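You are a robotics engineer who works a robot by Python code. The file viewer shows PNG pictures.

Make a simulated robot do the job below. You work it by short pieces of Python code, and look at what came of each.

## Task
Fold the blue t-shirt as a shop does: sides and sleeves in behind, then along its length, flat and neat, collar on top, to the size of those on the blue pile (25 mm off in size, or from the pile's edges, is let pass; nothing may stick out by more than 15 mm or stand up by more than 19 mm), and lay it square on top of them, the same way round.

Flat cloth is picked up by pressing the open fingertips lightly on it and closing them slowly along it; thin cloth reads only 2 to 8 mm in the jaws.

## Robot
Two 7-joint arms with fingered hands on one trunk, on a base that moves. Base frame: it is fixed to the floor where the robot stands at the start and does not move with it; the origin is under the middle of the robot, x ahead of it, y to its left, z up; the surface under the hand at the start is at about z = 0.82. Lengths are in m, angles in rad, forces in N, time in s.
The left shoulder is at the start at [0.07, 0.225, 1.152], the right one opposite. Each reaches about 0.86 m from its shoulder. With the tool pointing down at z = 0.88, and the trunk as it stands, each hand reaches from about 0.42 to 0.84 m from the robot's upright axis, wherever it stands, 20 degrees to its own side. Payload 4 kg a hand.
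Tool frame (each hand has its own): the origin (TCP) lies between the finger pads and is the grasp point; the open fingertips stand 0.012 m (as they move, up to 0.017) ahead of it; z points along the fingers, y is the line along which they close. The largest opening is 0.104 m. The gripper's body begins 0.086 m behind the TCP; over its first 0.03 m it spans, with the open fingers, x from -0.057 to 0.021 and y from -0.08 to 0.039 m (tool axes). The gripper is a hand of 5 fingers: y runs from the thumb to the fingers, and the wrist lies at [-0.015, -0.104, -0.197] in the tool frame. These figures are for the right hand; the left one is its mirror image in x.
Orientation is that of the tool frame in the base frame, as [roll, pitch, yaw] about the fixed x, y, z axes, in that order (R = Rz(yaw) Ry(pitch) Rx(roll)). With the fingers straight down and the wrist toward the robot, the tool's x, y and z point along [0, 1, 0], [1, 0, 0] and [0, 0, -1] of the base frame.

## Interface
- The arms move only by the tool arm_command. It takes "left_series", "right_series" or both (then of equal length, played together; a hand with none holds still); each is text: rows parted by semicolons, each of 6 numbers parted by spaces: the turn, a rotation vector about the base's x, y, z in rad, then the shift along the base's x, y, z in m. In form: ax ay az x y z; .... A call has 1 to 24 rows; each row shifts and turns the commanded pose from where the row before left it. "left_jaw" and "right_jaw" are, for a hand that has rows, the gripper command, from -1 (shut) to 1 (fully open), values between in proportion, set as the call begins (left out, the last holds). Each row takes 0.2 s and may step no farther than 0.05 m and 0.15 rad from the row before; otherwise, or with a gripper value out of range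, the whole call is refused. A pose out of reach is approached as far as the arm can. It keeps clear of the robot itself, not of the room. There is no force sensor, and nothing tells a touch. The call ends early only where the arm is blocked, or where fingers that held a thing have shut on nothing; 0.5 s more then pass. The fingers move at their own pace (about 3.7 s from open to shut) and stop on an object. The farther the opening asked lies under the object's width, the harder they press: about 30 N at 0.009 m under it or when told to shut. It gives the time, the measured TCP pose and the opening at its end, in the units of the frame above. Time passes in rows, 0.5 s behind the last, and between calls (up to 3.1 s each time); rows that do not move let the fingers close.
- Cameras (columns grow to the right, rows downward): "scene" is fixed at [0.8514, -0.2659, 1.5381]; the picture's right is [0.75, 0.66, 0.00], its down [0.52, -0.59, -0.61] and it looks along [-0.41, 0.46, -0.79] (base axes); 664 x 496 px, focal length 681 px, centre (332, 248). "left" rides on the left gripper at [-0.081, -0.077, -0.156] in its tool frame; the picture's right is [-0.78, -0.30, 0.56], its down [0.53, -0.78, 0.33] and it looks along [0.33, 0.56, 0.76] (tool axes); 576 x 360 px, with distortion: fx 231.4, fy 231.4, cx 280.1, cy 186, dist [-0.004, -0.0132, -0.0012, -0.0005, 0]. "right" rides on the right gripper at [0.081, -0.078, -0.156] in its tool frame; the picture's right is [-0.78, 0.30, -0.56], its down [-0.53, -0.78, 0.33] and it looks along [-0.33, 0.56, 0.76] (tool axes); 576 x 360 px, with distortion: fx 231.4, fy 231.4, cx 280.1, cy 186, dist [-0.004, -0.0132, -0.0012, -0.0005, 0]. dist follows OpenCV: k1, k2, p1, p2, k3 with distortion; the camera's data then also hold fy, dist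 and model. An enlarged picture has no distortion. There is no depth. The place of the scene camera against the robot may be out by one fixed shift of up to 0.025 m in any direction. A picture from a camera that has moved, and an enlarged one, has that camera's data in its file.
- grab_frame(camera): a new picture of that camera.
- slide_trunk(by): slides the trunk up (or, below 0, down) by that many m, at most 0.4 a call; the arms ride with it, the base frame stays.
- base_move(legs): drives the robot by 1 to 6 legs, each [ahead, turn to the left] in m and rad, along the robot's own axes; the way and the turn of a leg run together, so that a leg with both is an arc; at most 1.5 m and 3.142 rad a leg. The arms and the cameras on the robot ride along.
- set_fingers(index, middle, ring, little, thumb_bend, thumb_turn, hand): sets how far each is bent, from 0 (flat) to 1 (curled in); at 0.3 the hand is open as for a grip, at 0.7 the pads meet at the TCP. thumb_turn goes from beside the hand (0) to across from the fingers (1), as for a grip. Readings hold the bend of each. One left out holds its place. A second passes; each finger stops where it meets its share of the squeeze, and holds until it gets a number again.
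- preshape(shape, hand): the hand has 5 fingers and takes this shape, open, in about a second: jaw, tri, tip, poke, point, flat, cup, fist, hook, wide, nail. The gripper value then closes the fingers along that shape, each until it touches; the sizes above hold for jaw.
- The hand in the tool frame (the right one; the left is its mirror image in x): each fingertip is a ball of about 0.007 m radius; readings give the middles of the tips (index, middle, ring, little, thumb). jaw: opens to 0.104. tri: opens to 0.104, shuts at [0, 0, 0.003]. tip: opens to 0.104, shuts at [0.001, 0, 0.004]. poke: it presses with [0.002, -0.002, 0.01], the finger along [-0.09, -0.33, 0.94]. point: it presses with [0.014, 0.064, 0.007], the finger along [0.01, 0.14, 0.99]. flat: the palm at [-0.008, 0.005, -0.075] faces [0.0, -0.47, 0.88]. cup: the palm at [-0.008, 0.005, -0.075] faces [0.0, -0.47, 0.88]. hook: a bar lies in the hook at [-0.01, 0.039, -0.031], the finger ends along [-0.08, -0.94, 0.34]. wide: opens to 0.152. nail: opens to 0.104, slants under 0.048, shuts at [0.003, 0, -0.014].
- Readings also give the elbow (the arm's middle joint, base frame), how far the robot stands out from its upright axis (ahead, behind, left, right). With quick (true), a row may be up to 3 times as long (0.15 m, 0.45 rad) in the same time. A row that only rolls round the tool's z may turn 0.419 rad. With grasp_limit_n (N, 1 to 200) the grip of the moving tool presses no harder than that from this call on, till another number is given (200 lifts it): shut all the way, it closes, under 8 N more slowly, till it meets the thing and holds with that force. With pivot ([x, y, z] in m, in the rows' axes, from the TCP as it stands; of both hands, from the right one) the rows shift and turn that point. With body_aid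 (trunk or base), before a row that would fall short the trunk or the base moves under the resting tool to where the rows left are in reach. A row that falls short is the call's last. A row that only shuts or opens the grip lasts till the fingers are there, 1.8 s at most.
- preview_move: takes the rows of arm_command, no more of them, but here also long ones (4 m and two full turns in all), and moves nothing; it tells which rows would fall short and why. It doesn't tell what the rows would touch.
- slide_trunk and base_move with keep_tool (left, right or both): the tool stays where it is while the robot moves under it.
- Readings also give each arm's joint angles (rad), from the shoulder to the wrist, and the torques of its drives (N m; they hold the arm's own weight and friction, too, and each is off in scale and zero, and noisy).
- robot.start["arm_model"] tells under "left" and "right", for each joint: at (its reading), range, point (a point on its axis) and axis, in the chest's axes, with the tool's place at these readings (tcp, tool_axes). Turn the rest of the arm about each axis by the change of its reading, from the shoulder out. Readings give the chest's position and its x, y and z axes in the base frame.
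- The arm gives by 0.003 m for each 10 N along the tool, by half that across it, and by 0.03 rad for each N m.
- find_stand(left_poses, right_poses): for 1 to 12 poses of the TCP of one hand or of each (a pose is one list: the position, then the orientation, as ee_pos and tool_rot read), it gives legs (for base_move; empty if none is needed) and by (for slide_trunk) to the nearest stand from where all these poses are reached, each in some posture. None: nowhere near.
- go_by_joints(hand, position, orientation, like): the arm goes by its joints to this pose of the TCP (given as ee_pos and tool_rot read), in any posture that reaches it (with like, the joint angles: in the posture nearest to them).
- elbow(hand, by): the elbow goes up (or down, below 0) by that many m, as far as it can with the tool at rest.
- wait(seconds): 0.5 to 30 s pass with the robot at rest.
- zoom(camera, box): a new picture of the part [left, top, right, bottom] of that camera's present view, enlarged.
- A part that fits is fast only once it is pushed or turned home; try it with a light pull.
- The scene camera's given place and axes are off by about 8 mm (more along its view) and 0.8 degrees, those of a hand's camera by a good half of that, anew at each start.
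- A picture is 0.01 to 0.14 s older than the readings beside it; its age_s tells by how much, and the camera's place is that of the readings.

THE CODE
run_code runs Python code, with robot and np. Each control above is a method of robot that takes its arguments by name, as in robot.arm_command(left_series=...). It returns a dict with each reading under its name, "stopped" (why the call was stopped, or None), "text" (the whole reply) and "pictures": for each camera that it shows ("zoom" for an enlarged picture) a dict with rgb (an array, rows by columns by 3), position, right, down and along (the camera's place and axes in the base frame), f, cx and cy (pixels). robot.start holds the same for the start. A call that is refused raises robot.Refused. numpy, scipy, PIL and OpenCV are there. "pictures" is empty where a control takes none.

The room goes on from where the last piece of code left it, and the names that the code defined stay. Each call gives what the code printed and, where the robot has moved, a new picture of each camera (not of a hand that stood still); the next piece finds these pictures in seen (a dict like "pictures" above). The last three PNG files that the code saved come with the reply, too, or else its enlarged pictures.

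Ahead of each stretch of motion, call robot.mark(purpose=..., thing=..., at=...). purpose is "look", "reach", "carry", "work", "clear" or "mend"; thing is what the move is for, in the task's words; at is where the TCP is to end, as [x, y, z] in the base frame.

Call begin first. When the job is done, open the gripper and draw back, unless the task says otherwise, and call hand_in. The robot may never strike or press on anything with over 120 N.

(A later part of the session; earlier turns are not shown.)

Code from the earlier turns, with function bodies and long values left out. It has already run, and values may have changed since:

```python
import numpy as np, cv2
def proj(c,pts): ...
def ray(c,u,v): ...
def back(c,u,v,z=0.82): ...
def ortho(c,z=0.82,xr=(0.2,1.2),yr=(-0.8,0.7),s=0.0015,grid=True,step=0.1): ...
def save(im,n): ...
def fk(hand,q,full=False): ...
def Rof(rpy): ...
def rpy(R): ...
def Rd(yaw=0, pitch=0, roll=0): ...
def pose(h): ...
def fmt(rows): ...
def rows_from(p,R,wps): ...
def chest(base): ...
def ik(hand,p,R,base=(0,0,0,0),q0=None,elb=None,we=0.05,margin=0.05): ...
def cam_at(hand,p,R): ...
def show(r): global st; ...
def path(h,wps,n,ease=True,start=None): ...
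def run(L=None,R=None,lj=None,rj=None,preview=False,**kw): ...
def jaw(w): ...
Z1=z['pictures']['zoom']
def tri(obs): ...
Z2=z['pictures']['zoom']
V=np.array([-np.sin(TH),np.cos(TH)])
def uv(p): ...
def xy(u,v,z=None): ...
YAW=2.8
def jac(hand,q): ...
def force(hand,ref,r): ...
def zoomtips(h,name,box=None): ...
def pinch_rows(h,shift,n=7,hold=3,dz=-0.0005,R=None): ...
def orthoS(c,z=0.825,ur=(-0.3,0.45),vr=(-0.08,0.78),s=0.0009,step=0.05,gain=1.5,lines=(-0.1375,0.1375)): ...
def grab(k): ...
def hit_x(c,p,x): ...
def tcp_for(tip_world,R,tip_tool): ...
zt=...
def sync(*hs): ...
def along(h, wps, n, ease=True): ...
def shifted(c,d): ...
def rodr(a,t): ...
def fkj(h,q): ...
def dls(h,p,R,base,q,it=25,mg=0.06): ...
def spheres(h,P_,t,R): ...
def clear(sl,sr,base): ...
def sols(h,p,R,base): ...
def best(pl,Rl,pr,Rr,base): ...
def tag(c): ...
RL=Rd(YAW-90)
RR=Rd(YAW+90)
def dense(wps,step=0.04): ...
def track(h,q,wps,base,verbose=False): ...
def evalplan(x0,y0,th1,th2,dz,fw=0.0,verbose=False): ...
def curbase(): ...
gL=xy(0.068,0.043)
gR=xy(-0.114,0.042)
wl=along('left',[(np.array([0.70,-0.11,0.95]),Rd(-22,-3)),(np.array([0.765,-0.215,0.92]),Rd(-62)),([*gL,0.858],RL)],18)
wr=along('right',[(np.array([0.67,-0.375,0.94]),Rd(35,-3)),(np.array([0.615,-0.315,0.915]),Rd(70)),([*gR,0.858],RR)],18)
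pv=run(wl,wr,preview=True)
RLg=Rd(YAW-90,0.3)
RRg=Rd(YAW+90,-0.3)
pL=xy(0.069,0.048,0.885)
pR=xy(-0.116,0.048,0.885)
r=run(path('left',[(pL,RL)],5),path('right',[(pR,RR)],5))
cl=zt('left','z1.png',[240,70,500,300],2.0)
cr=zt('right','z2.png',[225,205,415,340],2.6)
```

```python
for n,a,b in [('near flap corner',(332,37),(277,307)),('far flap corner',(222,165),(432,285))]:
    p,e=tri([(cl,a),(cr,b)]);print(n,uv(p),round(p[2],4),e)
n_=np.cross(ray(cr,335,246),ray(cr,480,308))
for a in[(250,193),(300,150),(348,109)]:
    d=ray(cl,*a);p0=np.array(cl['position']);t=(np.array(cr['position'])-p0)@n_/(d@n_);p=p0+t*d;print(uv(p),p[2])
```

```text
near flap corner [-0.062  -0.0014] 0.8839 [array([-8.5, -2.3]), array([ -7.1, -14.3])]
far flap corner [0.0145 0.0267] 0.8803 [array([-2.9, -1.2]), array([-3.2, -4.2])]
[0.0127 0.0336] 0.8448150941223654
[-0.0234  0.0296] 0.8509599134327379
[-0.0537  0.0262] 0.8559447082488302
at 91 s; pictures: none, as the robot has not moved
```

```python
sync()
pL=xy(0.070,-0.005,1.10);pR=xy(-0.117,-0.005,1.10)
wl=along('left',[(xy(0.070,0.035,0.95),RL),(xy(0.070,0.015,1.03),RL),(pL,RL)],12)
wr=along('right',[(xy(-0.117,0.035,0.95),RR),(xy(-0.117,0.015,1.03),RR),(pR,RR)],12)
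pv=run(wl,wr,preview=True)
if 'every row' in pv['text']:
    robot.mark(purpose='work',thing='hem half of the blue t-shirt',at=list(pR))
    r=run(wl,wr)
    save(orthoS(grab('scene'),0.828,gain=1.8),'o1.png')
```

```text
every row is in reach
left fingertips at the last pose, as now bent (base frame): [[0.777, -0.32, 1.095], [0.798, -0.318, 1.096], [0.811, -0.313, 1.1], [0.827, -0.314, 1.112], [0.785, -0.302, 1.096]]
right fingertips at the last pose, as now bent (base frame): [[0.59, -0.32, 1.096], [0.608, -0.319, 1.095], [0.625, -0.32, 1.099], [0.639, -0.319, 1.112], [0.598, -0.336, 1.097]]
t 94.0 stopped None
left [ 0.7844 -0.315   1.0998] cmd err [ 0.0004 -0.0009 -0.0002] rot [3.14, 0.004, 0.049] w 0.0 elb [0.626, 0.039, 1.218]
   q [1.323, -0.033, -1.136, 1.15, 1.45, -1.279, -0.487] tq [22.62, -0.47, 7.26, 1.13, 0.3, 0.84, -0.11]
right [ 0.5972 -0.3228  1.1002] cmd err [0.     0.0004 0.0002] rot [-3.14, 0.004, -3.091] w 0.0 elb [0.456, -0.69, 1.324]
   q [1.874, 1.22, -1.885, 2.295, 2.012, -0.942, -0.672] tq [8.93, -2.54, 5.82, -0.46, 0.51, 0.34, -0.1]
base [0.2428, -0.1675, 0.029] chest [0.2418, -0.169, 1.2907] out [0.6, 0.27, 0.31, 0.6]
at 94 s; pictures: scene, right, left, o1.png
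```

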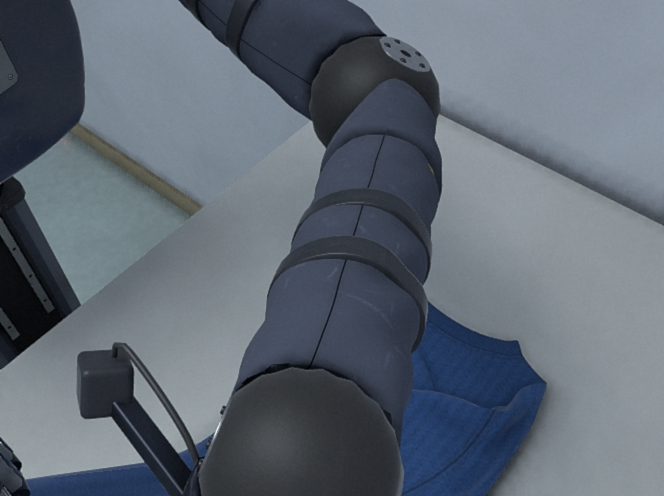

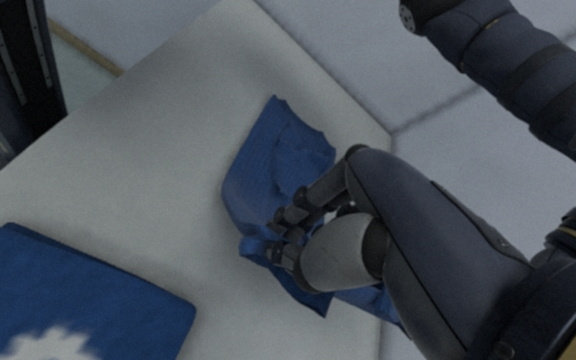

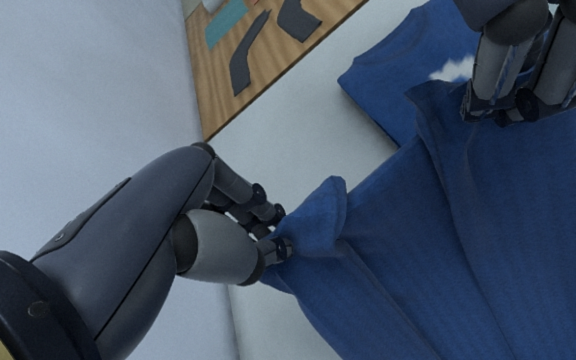

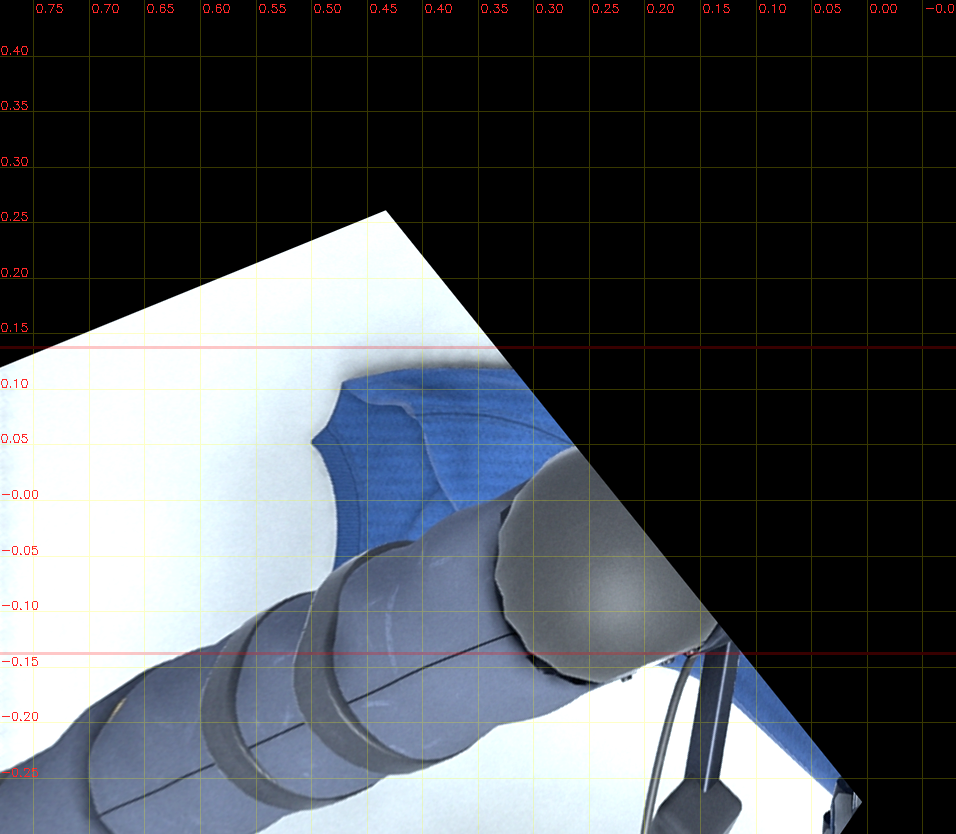

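```python
Rv=grab('right');Lv=grab('left')
pr=zt('right','z1.png',[0,200,230,360],1.8);pl=zt('left','z2.png',[320,0,520,170],1.6)
save(orthoS(Rv,0.828,ur=(-0.4,0.2),vr=(-0.25,0.6),s=0.0009,gain=1.8),'o2.png')
```

```text
at 94 s; pictures: z1.png, z2.png, o2.png
```

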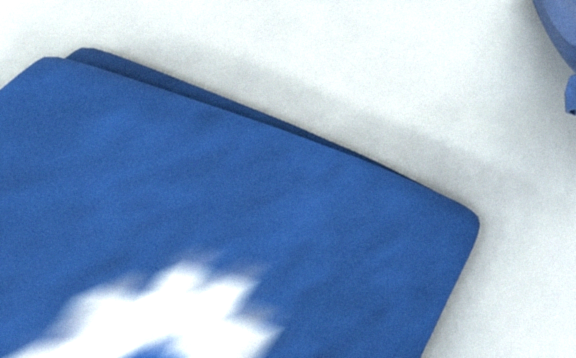

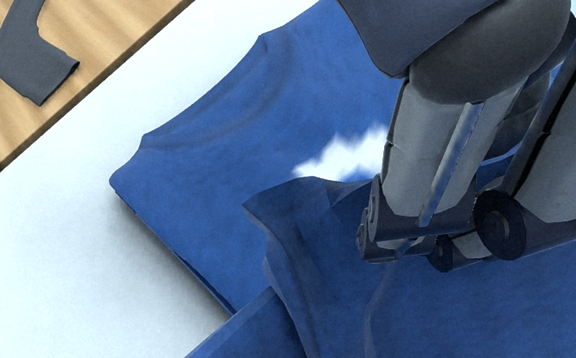

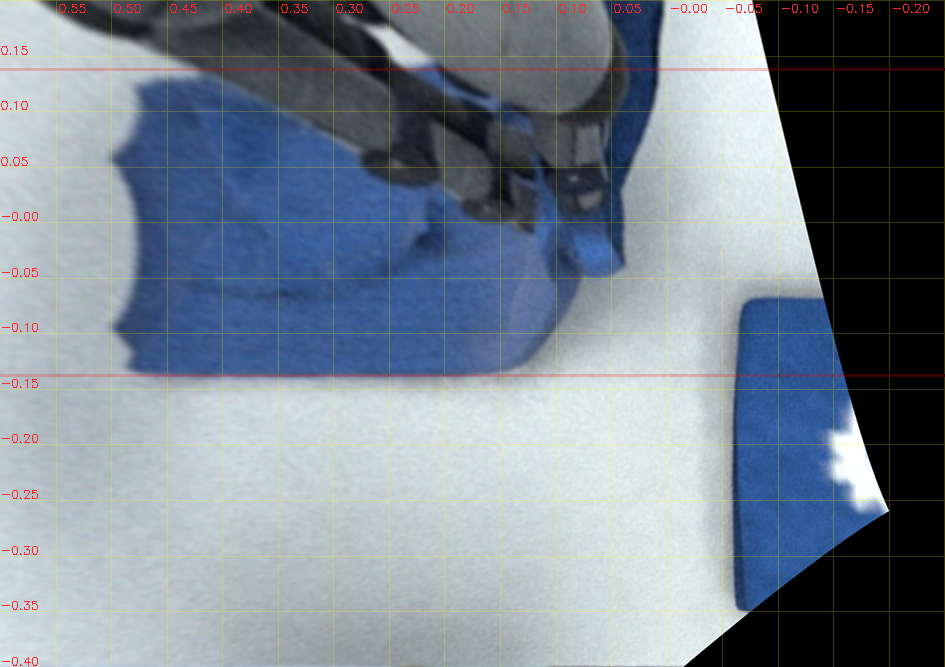

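```python
PILE={}
for n,obs in [('far collar tip',[(pl,(144,135)),(Z1,(434,131))]),('near collar tip',[(pl,(262,35)),(Z1,(441,219))]),('far shoulder',[(pl,(110,181)),(Z1,(421,93))]),
  ('near fold corner top',[(pr,(48,57)),(Z2,(199,306))]),('near fold corner low',[(pr,(84,48)),(Z2,(159,297))]),('far fold corner',[(pr,(477,217)),(Z1,(179,35))])]:
    p,e=tri(obs);PILE[n]=p;print(n,p,uv(p),e)
```

```text
far collar tip [ 0.6056 -0.7346  0.8446] [-0.1287 -0.4163] [array([-0. , -0.1]), array([-0., -0.])]
near collar tip [ 0.454  -0.7561  0.8384] [-0.2812 -0.4304] [array([-0.3, -0.2]), array([-0.2,  0.1])]
far shoulder [ 0.6653 -0.6957  0.8537] [-0.0672 -0.3804] [array([-0.2, -0.2]), array([-0.2,  0.1])]
near fold corner top [ 0.3582 -0.4013  0.8176] [-0.3595 -0.0713] [array([ 5.7, -4.9]), array([11.9, -2.4])]
near fold corner low [ 0.3609 -0.3885  0.8007] [-0.3562 -0.0587] [array([ 5.4, -5.1]), array([13.5, -2.8])]
far fold corner [ 0.6414 -0.3821  0.8358] [-0.0757 -0.066 ] [array([ 2. , -4.2]), array([3.9, 1.2])]
at 94 s; pictures: none, as the robot has not moved
```

```python
sync()
pts=[(-0.045,1.10,0.0),(0.03,1.103,0.3),(0.11,1.095,0.6),(0.18,1.052,0.85),(0.25,0.985,1.0),(0.31,0.922,1.0)]
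wl=along('left',[(xy(0.070+0.009*f,v,z),RL) for v,z,f in pts],22)
wr=along('right',[(xy(-0.117+0.009*f,v,z),RR) for v,z,f in pts],22)
pv=run(wl,wr,preview=True)
if 'every row' in pv['text']:
    robot.mark(purpose='work',thing='hem half of the blue t-shirt',at=list(wr[-1][0]))
    r=run(wl,wr)
    Rv=grab('right');Lv=grab('left');Sv=grab('scene')
    save(orthoS(Sv,0.828,ur=(-0.25,0.2),vr=(0,0.55),s=0.0007,gain=1.8),'o1.png')
    save(orthoS(Rv,0.835,ur=(-0.25,0.2),vr=(0,0.55),s=0.0007,gain=1.8),'o2.png')
    save(orthoS(Lv,0.835,ur=(-0.25,0.2),vr=(0,0.55),s=0.0007,gain=1.6),'o3.png')
```

```text
every row is in reach
left fingertips at the last pose, as now bent (base frame): [[0.77, -0.004, 0.917], [0.791, -0.002, 0.918], [0.804, 0.003, 0.922], [0.82, 0.002, 0.934], [0.778, 0.014, 0.918]]
right fingertips at the last pose, as now bent (base frame): [[0.584, -0.004, 0.918], [0.602, -0.004, 0.917], [0.619, -0.006, 0.921], [0.633, -0.004, 0.934], [0.592, -0.021, 0.919]]
t 99.2 stopped None
left [0.7772 0.0021 0.9215] cmd err [-0.0004  0.0011 -0.0005] rot [-3.14, 0.0, 0.047] w 0.0 elb [0.526, 0.269, 1.166]
   q [1.047, 0.719, -1.278, 1.405, 1.763, -1.082, -1.082] tq [19.7, 3.66, 7.4, 0.87, 0.49, 0.55, 0.05]
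right [ 0.5912 -0.0076  0.9211] cmd err [ 0.0004  0.0005 -0.0009] rot [-3.138, 0.002, -3.091] w 0.0 elb [0.647, -0.391, 1.248]
   q [1.468, 0.086, -2.012, 1.756, 1.194, -0.522, 0.272] tq [14.41, -0.02, 6.84, 1.98, -0.22, 0.62, -0.02]
base [0.2429, -0.1675, 0.029] chest [0.242, -0.1681, 1.291] out [0.61, 0.27, 0.5, 0.31]
at 99 s; pictures: scene, right, left, o1.png, o2.png, o3.png
```

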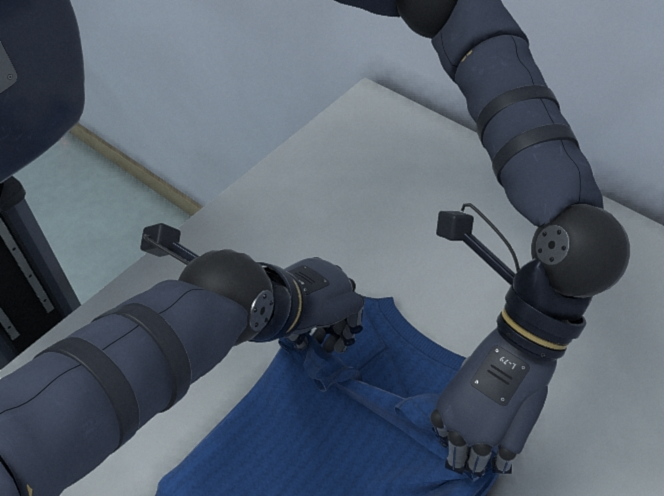

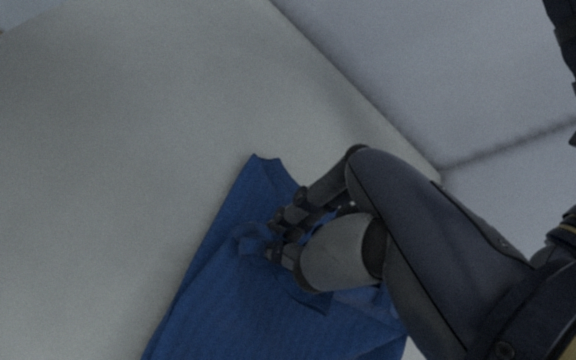

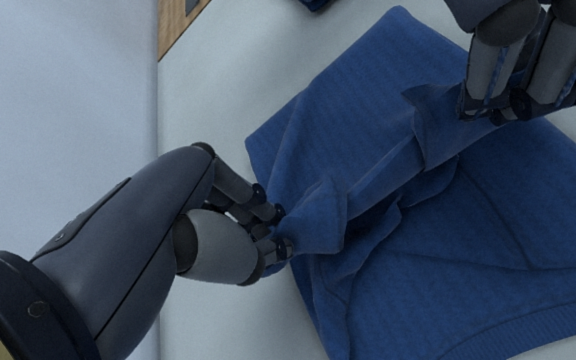

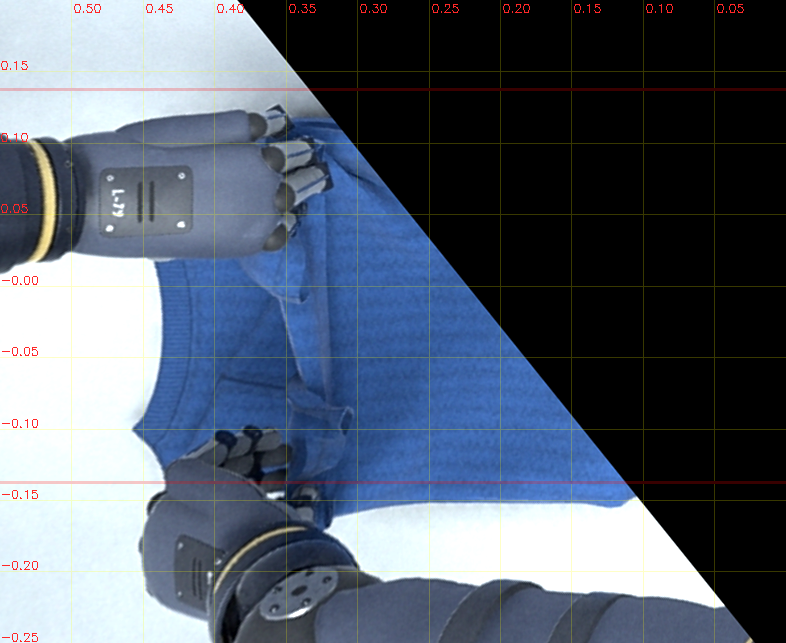

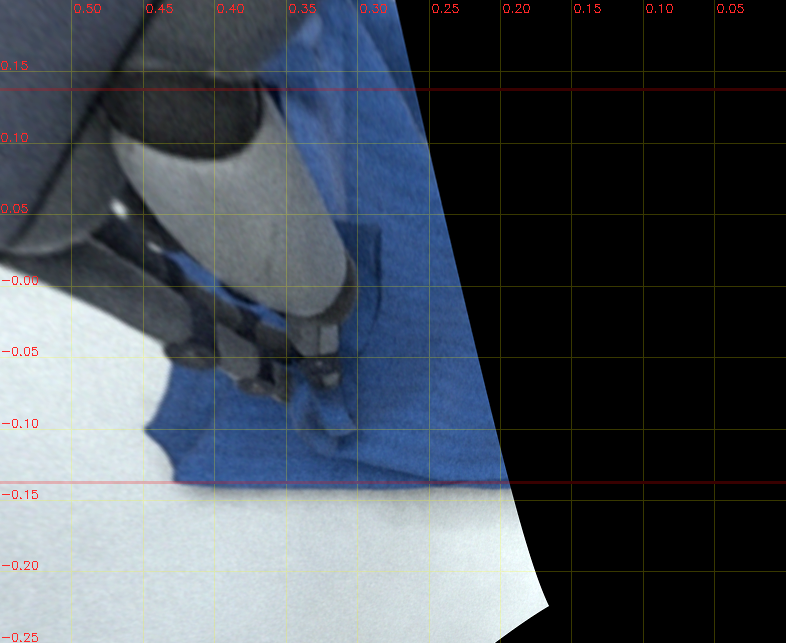

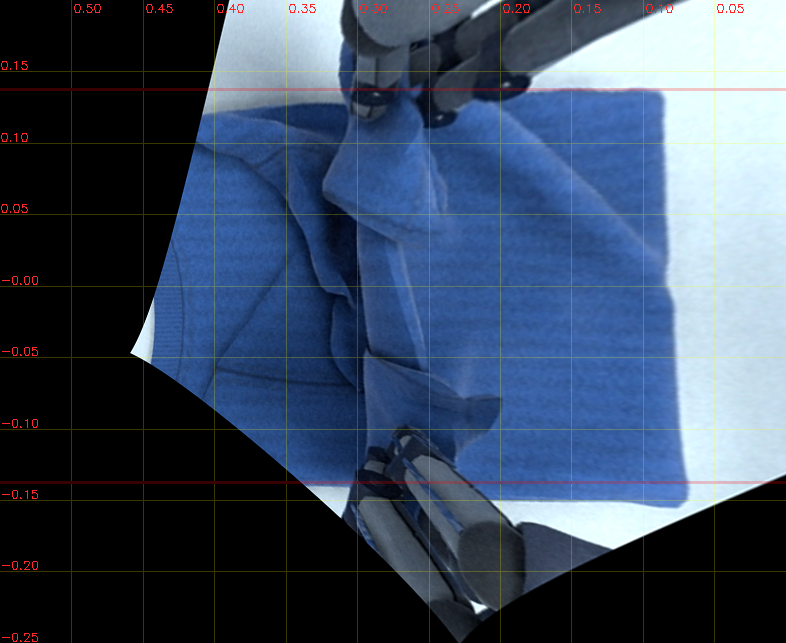

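```python
sync()
RL1=Rd(YAW-90,-12);RR1=Rd(YAW+90,12)
pL=xy(0.080,0.363,0.863);pR=xy(-0.109,0.363,0.863)
wl=along('left',[(xy(0.080,0.343,0.889),Rd(YAW-90,-6)),(pL,RL1)],7)
wr=along('right',[(xy(-0.109,0.343,0.889),Rd(YAW+90,6)),(pR,RR1)],7)
pv=run(wl,wr,preview=True)
def views(ur=(-0.25,0.2),vr=(0,0.55),z=0.84):
    global Rv,Lv,Sv
    Rv=grab('right');Lv=grab('left');Sv=grab('scene')
    save(orthoS(Sv,z,ur=ur,vr=vr,s=0.0007,gain=1.8),'o1.png')
    save(orthoS(Rv,z,ur=ur,vr=vr,s=0.0007,gain=1.8),'o2.png')
    save(orthoS(Lv,z,ur=ur,vr=vr,s=0.0007,gain=1.6),'o3.png')
if 'every row' in pv['text']:
    robot.mark(purpose='work',thing='hem half of the blue t-shirt',at=list(pR))
    r=run(wl,wr);views()
```

```text
every row is in reach
left fingertips at the last pose, as now bent (base frame): [[0.769, 0.049, 0.857], [0.79, 0.051, 0.859], [0.804, 0.055, 0.863], [0.819, 0.051, 0.875], [0.776, 0.066, 0.862]]
right fingertips at the last pose, as now bent (base frame): [[0.58, 0.049, 0.861], [0.598, 0.049, 0.859], [0.615, 0.047, 0.863], [0.629, 0.046, 0.876], [0.588, 0.032, 0.858]]
t 101.2 stopped None
left [0.7757 0.0533 0.8638] cmd err [-0.0003 -0.0007  0.0008] rot [-2.936, -0.002, 0.045] w 0.0 elb [0.528, 0.265, 1.163]
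   q [1.047, 0.705, -1.386, 1.314, 1.625, -1.08, -1.089] tq [20.23, 3.86, 6.81, 0.93, 0.28, 0.25, 0.04]
right [0.5873 0.0438 0.8636] cmd err [ 0.0001 -0.0009  0.0006] rot [2.936, -0.002, -3.092] w 0.0 elb [0.627, -0.376, 1.174]
   q [1.232, 0.037, -2.016, 1.546, 0.991, -0.288, 0.262] tq [13.78, -1.76, 6.58, 2.91, -0.15, 0.79, -0.04]
base [0.2429, -0.1675, 0.029] chest [0.2418, -0.1688, 1.2915] out [0.61, 0.27, 0.5, 0.31]
at 101 s; pictures: scene, right, left, o1.png, o2.png, o3.png
```

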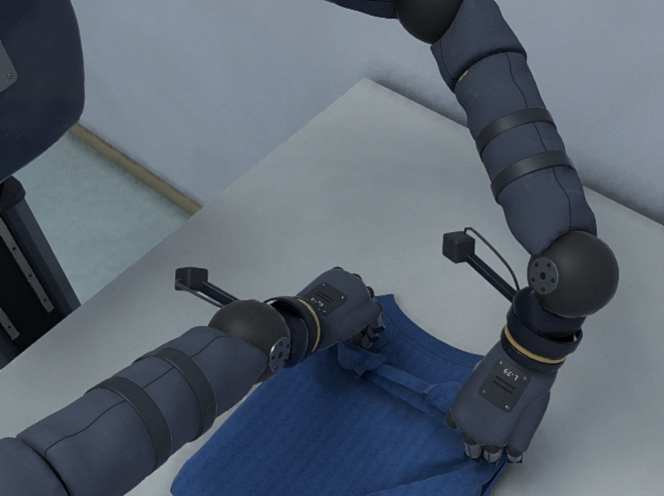

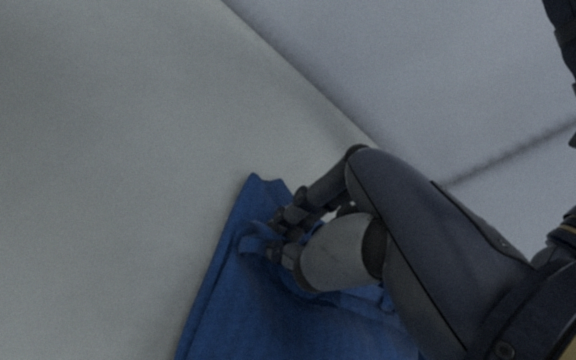

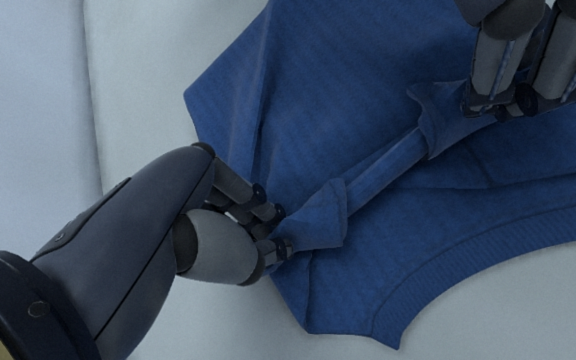

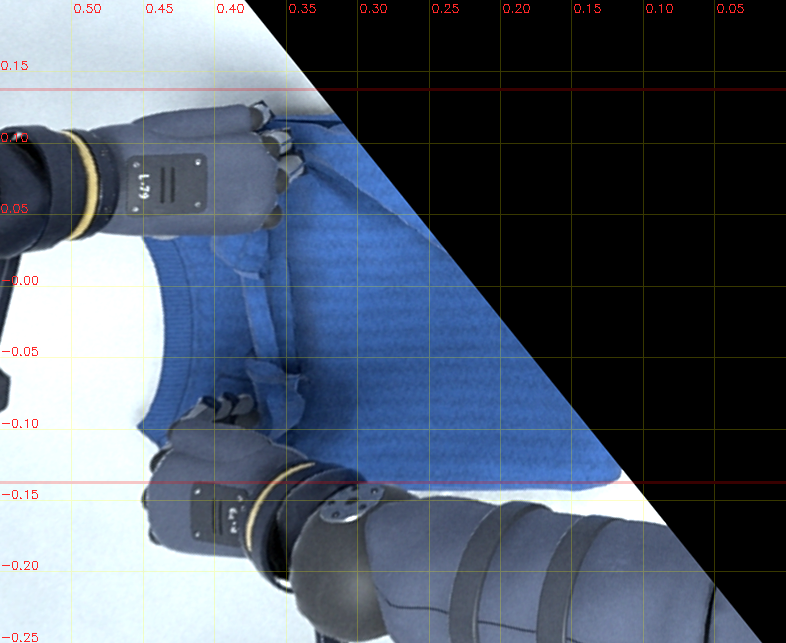

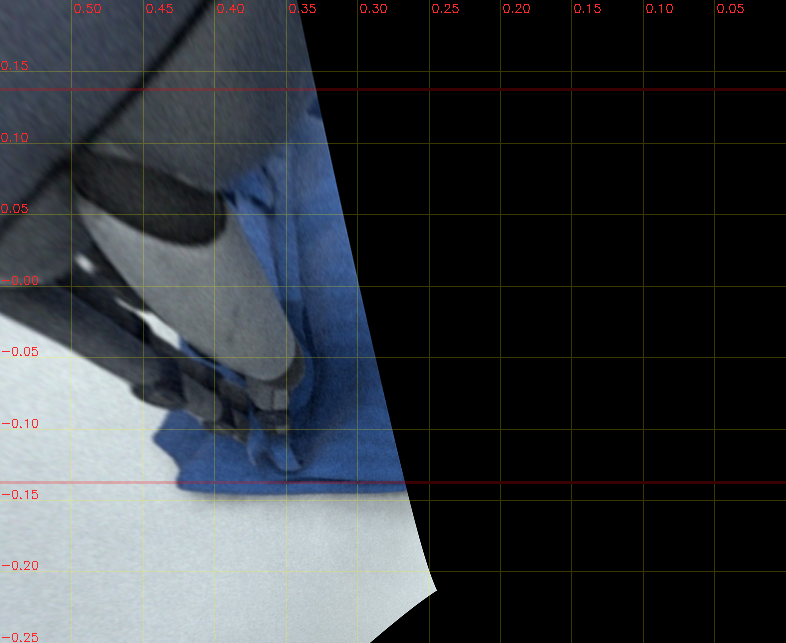

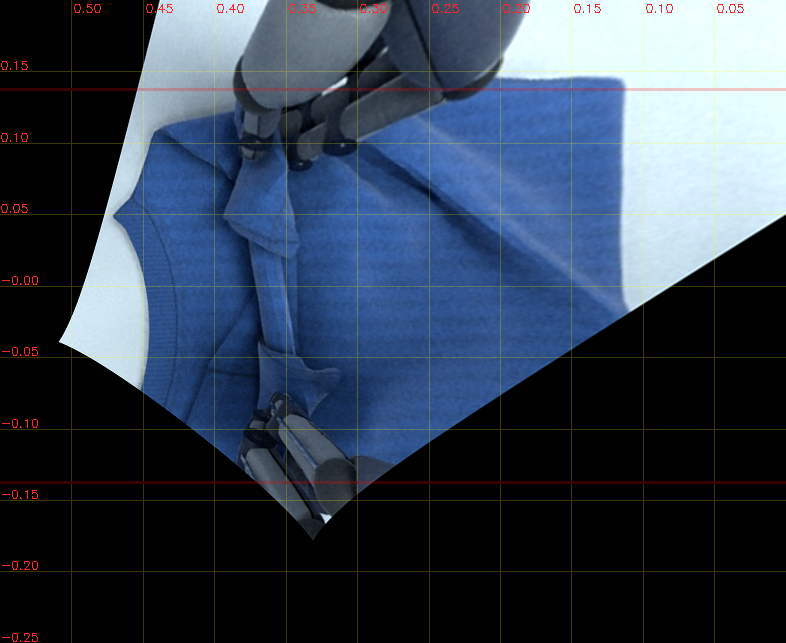

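```python
sync()
RL2=Rd(YAW-90,-20);RR2=Rd(YAW+90,20)
pL=xy(0.080,0.385,0.884);pR=xy(-0.109,0.380,0.884)
wl=path('left',[(xy(0.080,0.374,0.868),Rd(YAW-90,-16)),(pL,RL2)],9,ease=False)
wr=path('right',[(xy(-0.109,0.371,0.868),Rd(YAW+90,16)),(pR,RR2)],9,ease=False)
pv=run(wl,wr,preview=True)
if 'every row' in pv['text']:
    robot.mark(purpose='clear',thing='hem of the blue t-shirt',at=list(pR))
    r=run(wl,wr,lj=jaw(0.06),rj=jaw(0.06))
    cl=zt('left','z1.png',[170,40,576,340],1.8);cs=zt('scene','z2.png',[300,280,540,496],1.8);cr=zt('right','z3.png',[180,150,420,340],2.2)
```

```text
every row is in reach
left fingertips at the last pose, as now bent (base frame): [[0.768, 0.073, 0.877], [0.789, 0.075, 0.878], [0.803, 0.078, 0.884], [0.818, 0.072, 0.894], [0.775, 0.089, 0.884]]
right fingertips at the last pose, as now bent (base frame): [[0.579, 0.067, 0.881], [0.597, 0.068, 0.88], [0.614, 0.065, 0.884], [0.628, 0.062, 0.896], [0.587, 0.052, 0.877]]
t 103.4 stopped None
left [0.7746 0.0765 0.8836] cmd err [-0.0003  0.0006 -0.0004] rot [-2.793, 0.0, 0.049] w 0.0601 elb [0.533, 0.269, 1.1801]
   q [1.119, 0.723, -1.431, 1.372, 1.518, -1.168, -0.97] tq [20.41, 2.57, 6.77, -0.37, 0.31, 0.26, 0.03]
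right [0.5859 0.0621 0.8841] cmd err [-0.0005  0.0004  0.0001] rot [2.794, 0.002, -3.093] w 0.0597 elb [0.62, -0.389, 1.154]
   q [1.164, 0.077, -1.937, 1.56, 0.913, -0.213, 0.25] tq [14.24, -2.78, 6.6, 2.94, -0.02, 0.9, -0.02]
base [0.2429, -0.1675, 0.029] chest [0.2417, -0.1687, 1.2915] out [0.61, 0.27, 0.5, 0.31]
at 103 s; pictures: scene, right, left, z1.png, z2.png, z3.png
```

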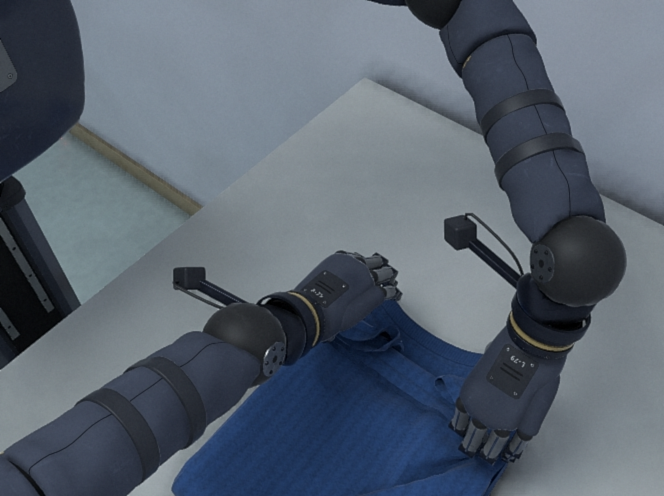

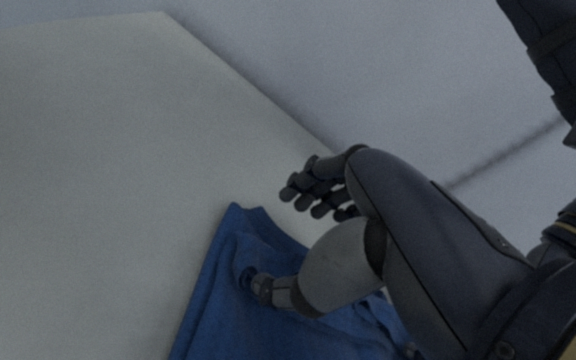

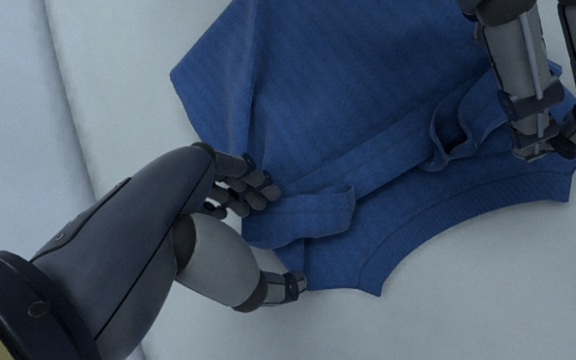

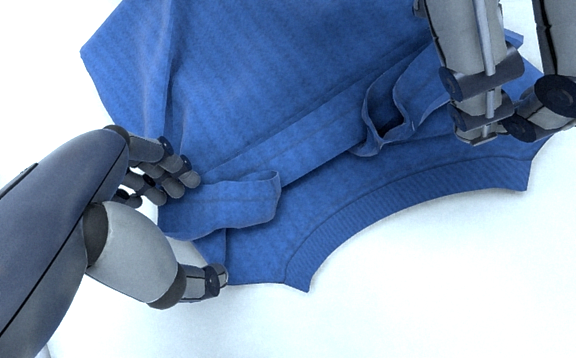

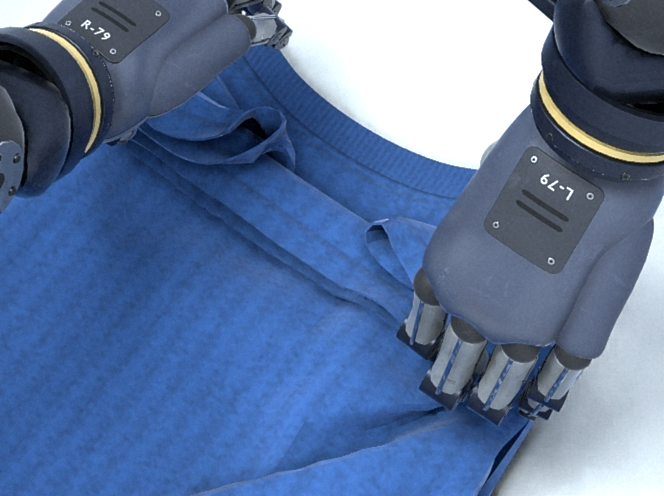

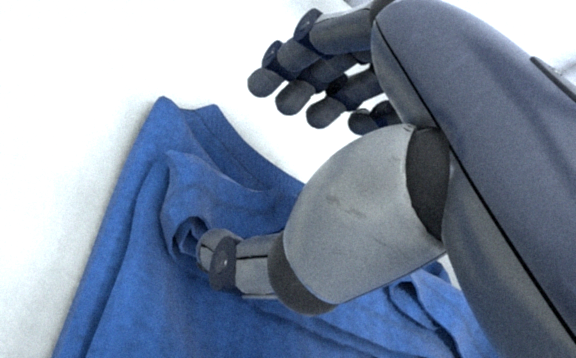

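```python
def line3(c1,a,b,c2,pts):
    n_=np.cross(ray(c1,*a),ray(c1,*b));out=[]
    for q in pts:
        d=ray(c2,*q);p0=np.array(c2['position']);t=(np.array(c1['position'])-p0)@n_/(d@n_);p=p0+t*d;out.append(np.r_[uv(p),p[2]])
    return np.array(out)
print('free edge',line3(cs,(180,175),(320,275),cl,[(250,152),(300,118),(350,85)]))
print('bend',line3(cs,(300,175),(362,220),cl,[(285,188),(340,155)]))
for n,a,b in [('far flap corner',(276,172),(367,234)),('near flap tip',(363,153),(293,167))]:
    p,e=tri([(cl,a),(cs,b)]);print(n,uv(p),round(p[2],4),e)
views((-0.2,0.2),(0.1,0.5),0.845)
```

```text
free edge [[ 0.0279  0.3541  0.8419]
 [-0.0201  0.3538  0.8433]
 [-0.0609  0.354   0.8435]]
bend [[ 0.0204  0.395   0.8333]
 [-0.028   0.3943  0.8381]]
far flap corner [0.0147 0.3809] 0.8557 [array([ 2.2, -3.1]), array([6. , 1.3])]
near flap tip [-0.0434  0.4012] 0.8283 [array([ 0.4, -0.3]), array([0.5, 0.4])]
at 103 s; pictures: o1.png, o2.png, o3.png
```

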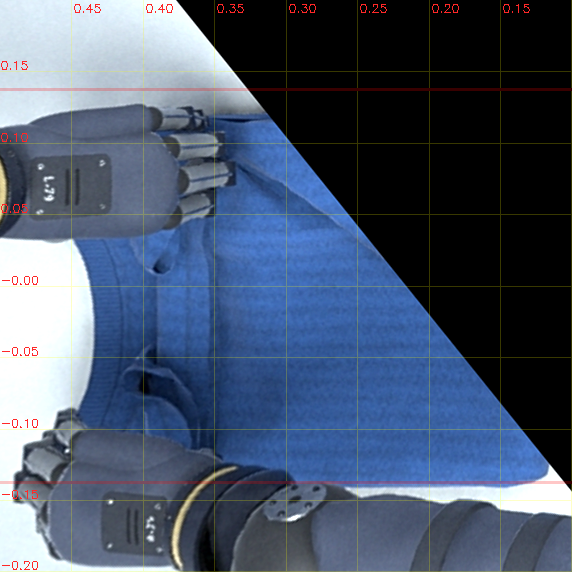

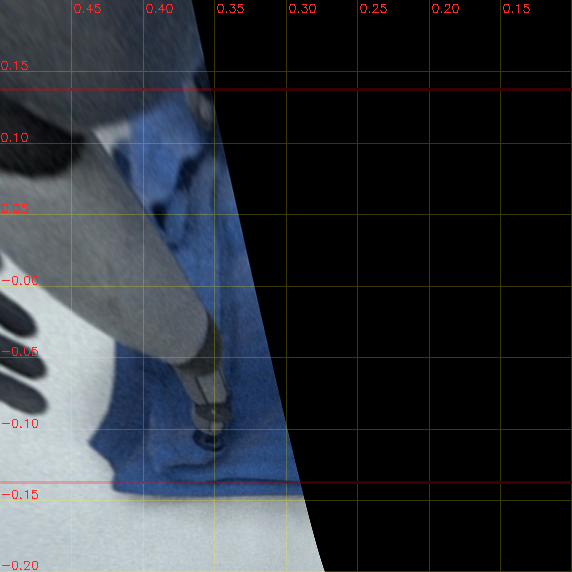

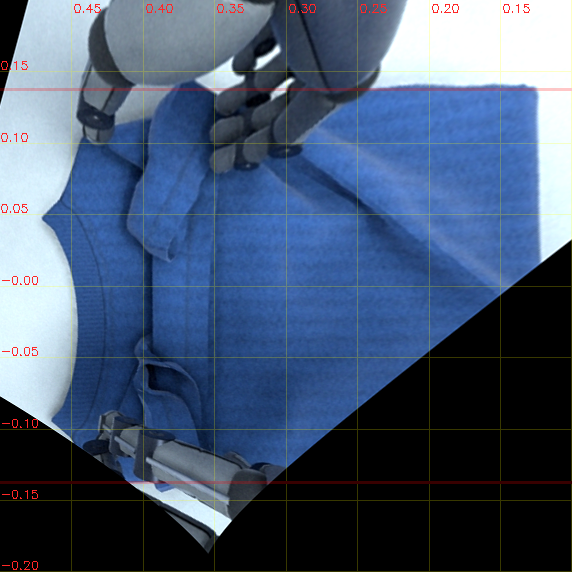

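```python
sync()
RL3=Rd(YAW-90,-28);RR3=Rd(YAW+90,25)
F60=[0.011,0.0375,0.004];T60=[0,-0.0375,0.003]
def fl_(u,v,zb): return tcp_for(xy(u,v,zb+0.007),RL3,F60)
def fr_(u,v,zb): return tcp_for(xy(u,v,zb+0.007),RR3,T60)
wl=along('left',[(fl_(0.066,0.331,0.852),RL3),(fl_(0.062,0.338,0.840),RL3),(fl_(0.063,0.36,0.8395),RL3),(fl_(0.065,0.385,0.8395),RL3)],14)
wr=along('right',[(fr_(-0.100,0.331,0.851),RR3),(fr_(-0.097,0.338,0.838),RR3),(fr_(-0.097,0.36,0.837),RR3),(fr_(-0.097,0.385,0.837),RR3)],14)
pv=run(wl,wr,preview=True)
if 'every row' in pv['text']:
    robot.mark(purpose='work',thing='hem of the blue t-shirt',at=list(wr[-1][0]))
    r=run(wl,wr)
    cl=zt('left','z1.png',[170,20,576,320],1.8);cs=zt('scene','z2.png',[160,260,540,496],1.8);cr=zt('right','z3.png',[180,150,420,340],2.2)
```

```text
every row is in reach
left fingertips at the last pose, as now bent (base frame): [[0.743, 0.074, 0.847], [0.76, 0.075, 0.847], [0.776, 0.073, 0.85], [0.793, 0.067, 0.859], [0.746, 0.14, 0.883]]
right fingertips at the last pose, as now bent (base frame): [[0.589, 0.135, 0.875], [0.606, 0.136, 0.875], [0.622, 0.136, 0.879], [0.638, 0.132, 0.89], [0.598, 0.067, 0.844]]
t 106.6 stopped None
left [0.7475 0.1052 0.8671] cmd err [ 0.0001 -0.0007 -0.0005] rot [-2.655, 0.002, 0.052] w 0.0601 elb [0.524, 0.281, 1.183]
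   q [1.122, 0.77, -1.515, 1.466, 1.396, -1.182, -0.864] tq [18.64, 3.59, 6.91, 0.2, 0.02, 0.21, 0.06]
right [0.5967 0.1001 0.8622] cmd err [ 0.0002  0.0001 -0.0004] rot [2.709, -0.002, -3.094] w 0.0597 elb [0.614, -0.348, 1.149]
   q [1.152, -0.049, -2.033, 1.347, 0.955, -0.002, 0.258] tq [13.7, -2.69, 6.67, 2.85, -0.09, 0.84, -0.1]
base [0.2429, -0.1675, 0.029] chest [0.2418, -0.1683, 1.2912] out [0.58, 0.27, 0.51, 0.31]
at 107 s; pictures: scene, right, left, z1.png, z2.png, z3.png
```

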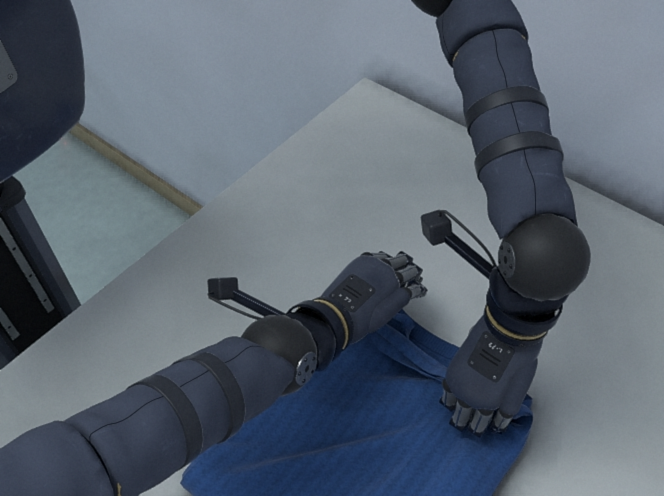

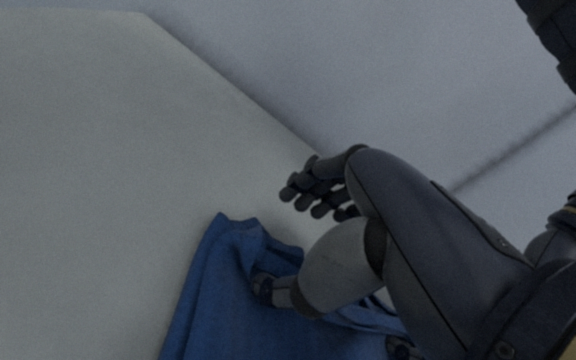

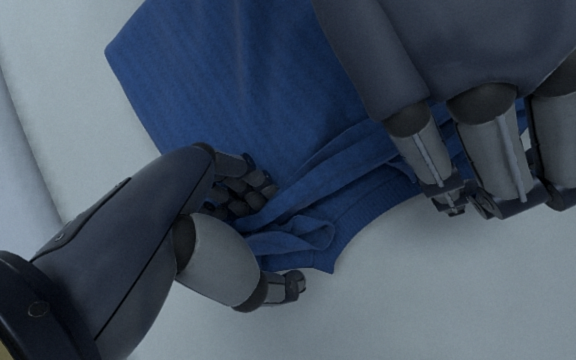

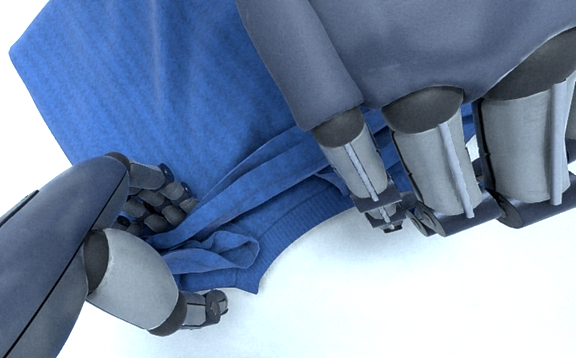

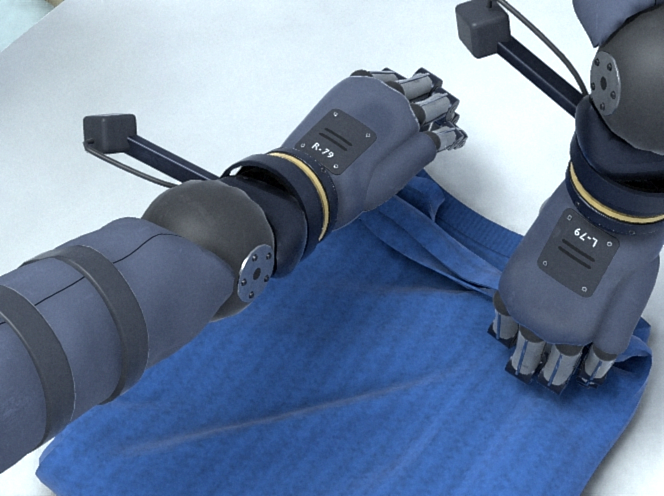

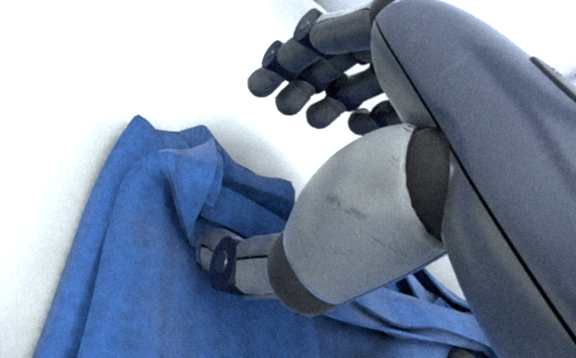

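```python
views((-0.2,0.2),(0.08,0.53),0.84)
```

```text
at 107 s; pictures: o1.png, o2.png, o3.png
```

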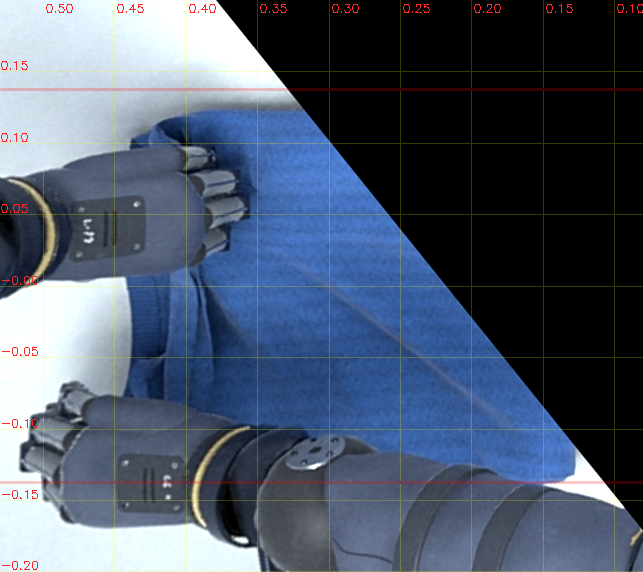

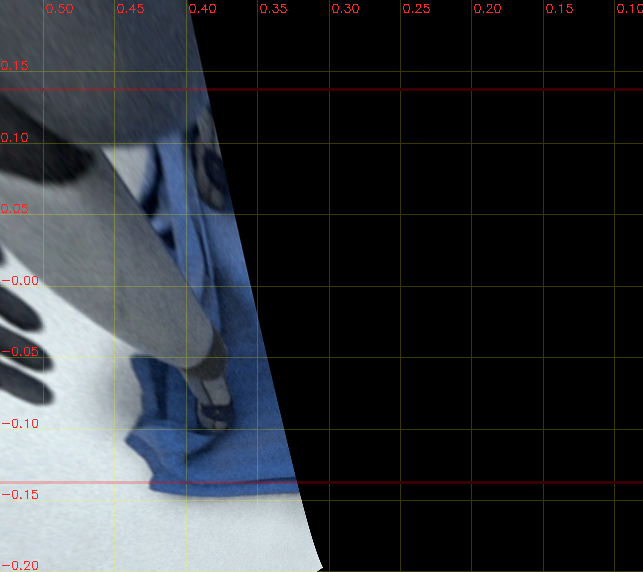

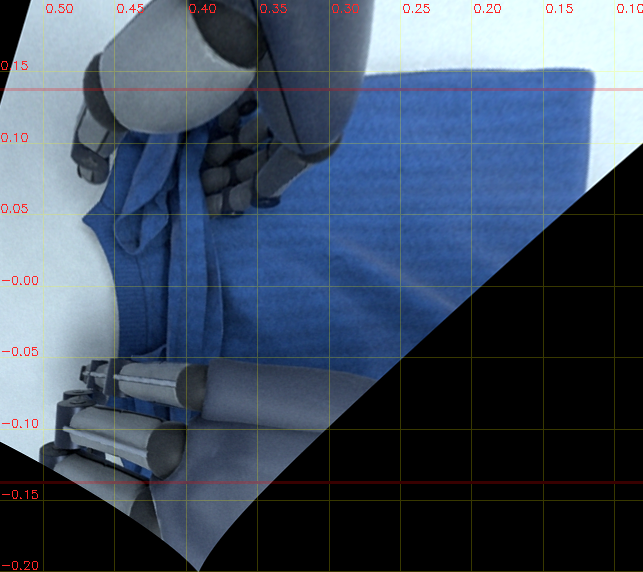

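```python
wl=along('left',[(fl_(0.064,0.405,0.8405),RL3),(fl_(0.063,0.425,0.840),RL3),(fl_(0.062,0.44,0.846),RL3),(fl_(0.064,0.44,0.872),RL3)],12)
wr=along('right',[(fr_(-0.095,0.403,0.837),RR3),(fr_(-0.093,0.420,0.837),RR3),(fr_(-0.093,0.434,0.843),RR3),(fr_(-0.097,0.432,0.868),RR3)],12)
pv=run(wl,wr,preview=True)
if 'every row' in pv['text']:
    robot.mark(purpose='work',thing='hem of the blue t-shirt',at=list(wr[-1][0]))
    r=run(wl,wr)
    cl=zt('left','z1.png',[130,0,536,300],1.8);cs=zt('scene','z2.png',[160,260,560,496],1.8);cr=zt('right','z3.png',[170,200,420,360],2.2)
```

```text
every row is in reach
left fingertips at the last pose, as now bent (base frame): [[0.739, 0.129, 0.879], [0.756, 0.13, 0.879], [0.773, 0.128, 0.882], [0.789, 0.122, 0.892], [0.742, 0.195, 0.915]]
right fingertips at the last pose, as now bent (base frame): [[0.587, 0.182, 0.905], [0.604, 0.183, 0.905], [0.62, 0.183, 0.91], [0.636, 0.179, 0.921], [0.596, 0.114, 0.875]]
t 109.9 stopped None
left [0.7443 0.1604 0.9001] cmd err [ 0.0006 -0.0004 -0.    ] rot [-2.651, 0.002, 0.051] w 0.0604 elb [0.5, 0.311, 1.206]
   q [1.173, 0.899, -1.496, 1.503, 1.47, -1.227, -0.969] tq [18.62, 2.71, 7.29, -0.72, 0.3, 0.1, -0.02]
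right [0.595  0.1467 0.8931] cmd err [ 0.0008 -0.0002 -0.0005] rot [2.709, 0.0, -3.094] w 0.0597 elb [0.615, -0.307, 1.17]
   q [1.216, -0.175, -2.028, 1.281, 0.995, -0.035, 0.328] tq [14.54, -4.04, 6.38, 1.65, 0.04, 0.99, -0.01]
base [0.2429, -0.1675, 0.029] chest [0.2419, -0.1687, 1.2898] out [0.58, 0.27, 0.54, 0.31]
at 110 s; pictures: scene, right, left, z1.png, z2.png, z3.png
```

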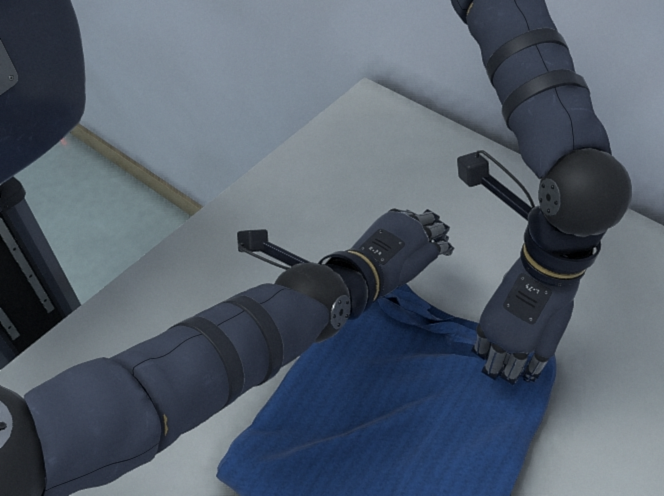

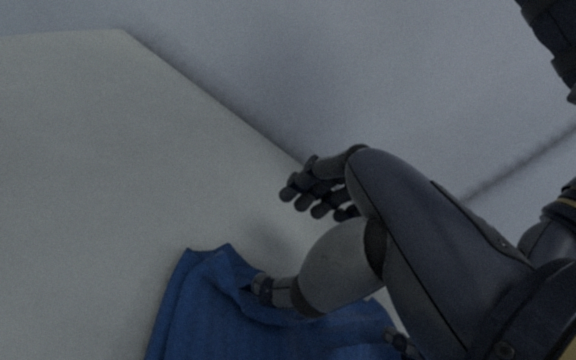

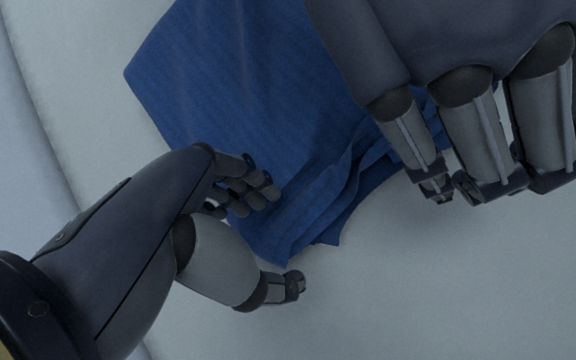

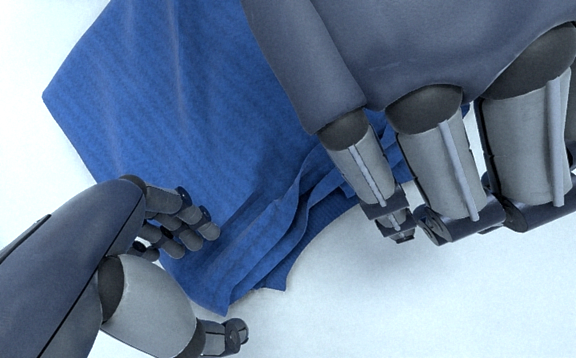

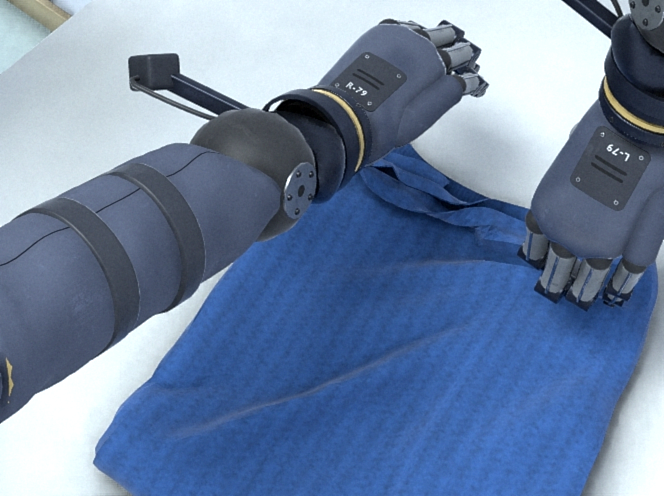

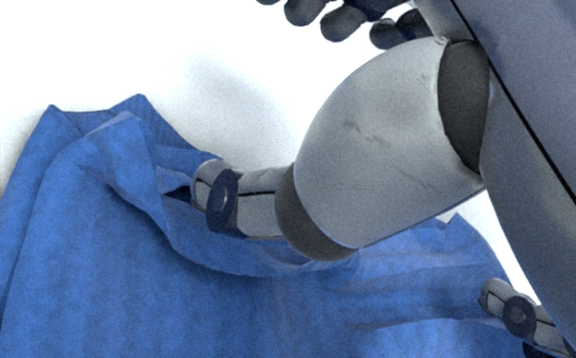

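```python
views((-0.2,0.22),(0.08,0.56),0.84)
```

```text
at 111 s; pictures: o1.png, o2.png, o3.png
```

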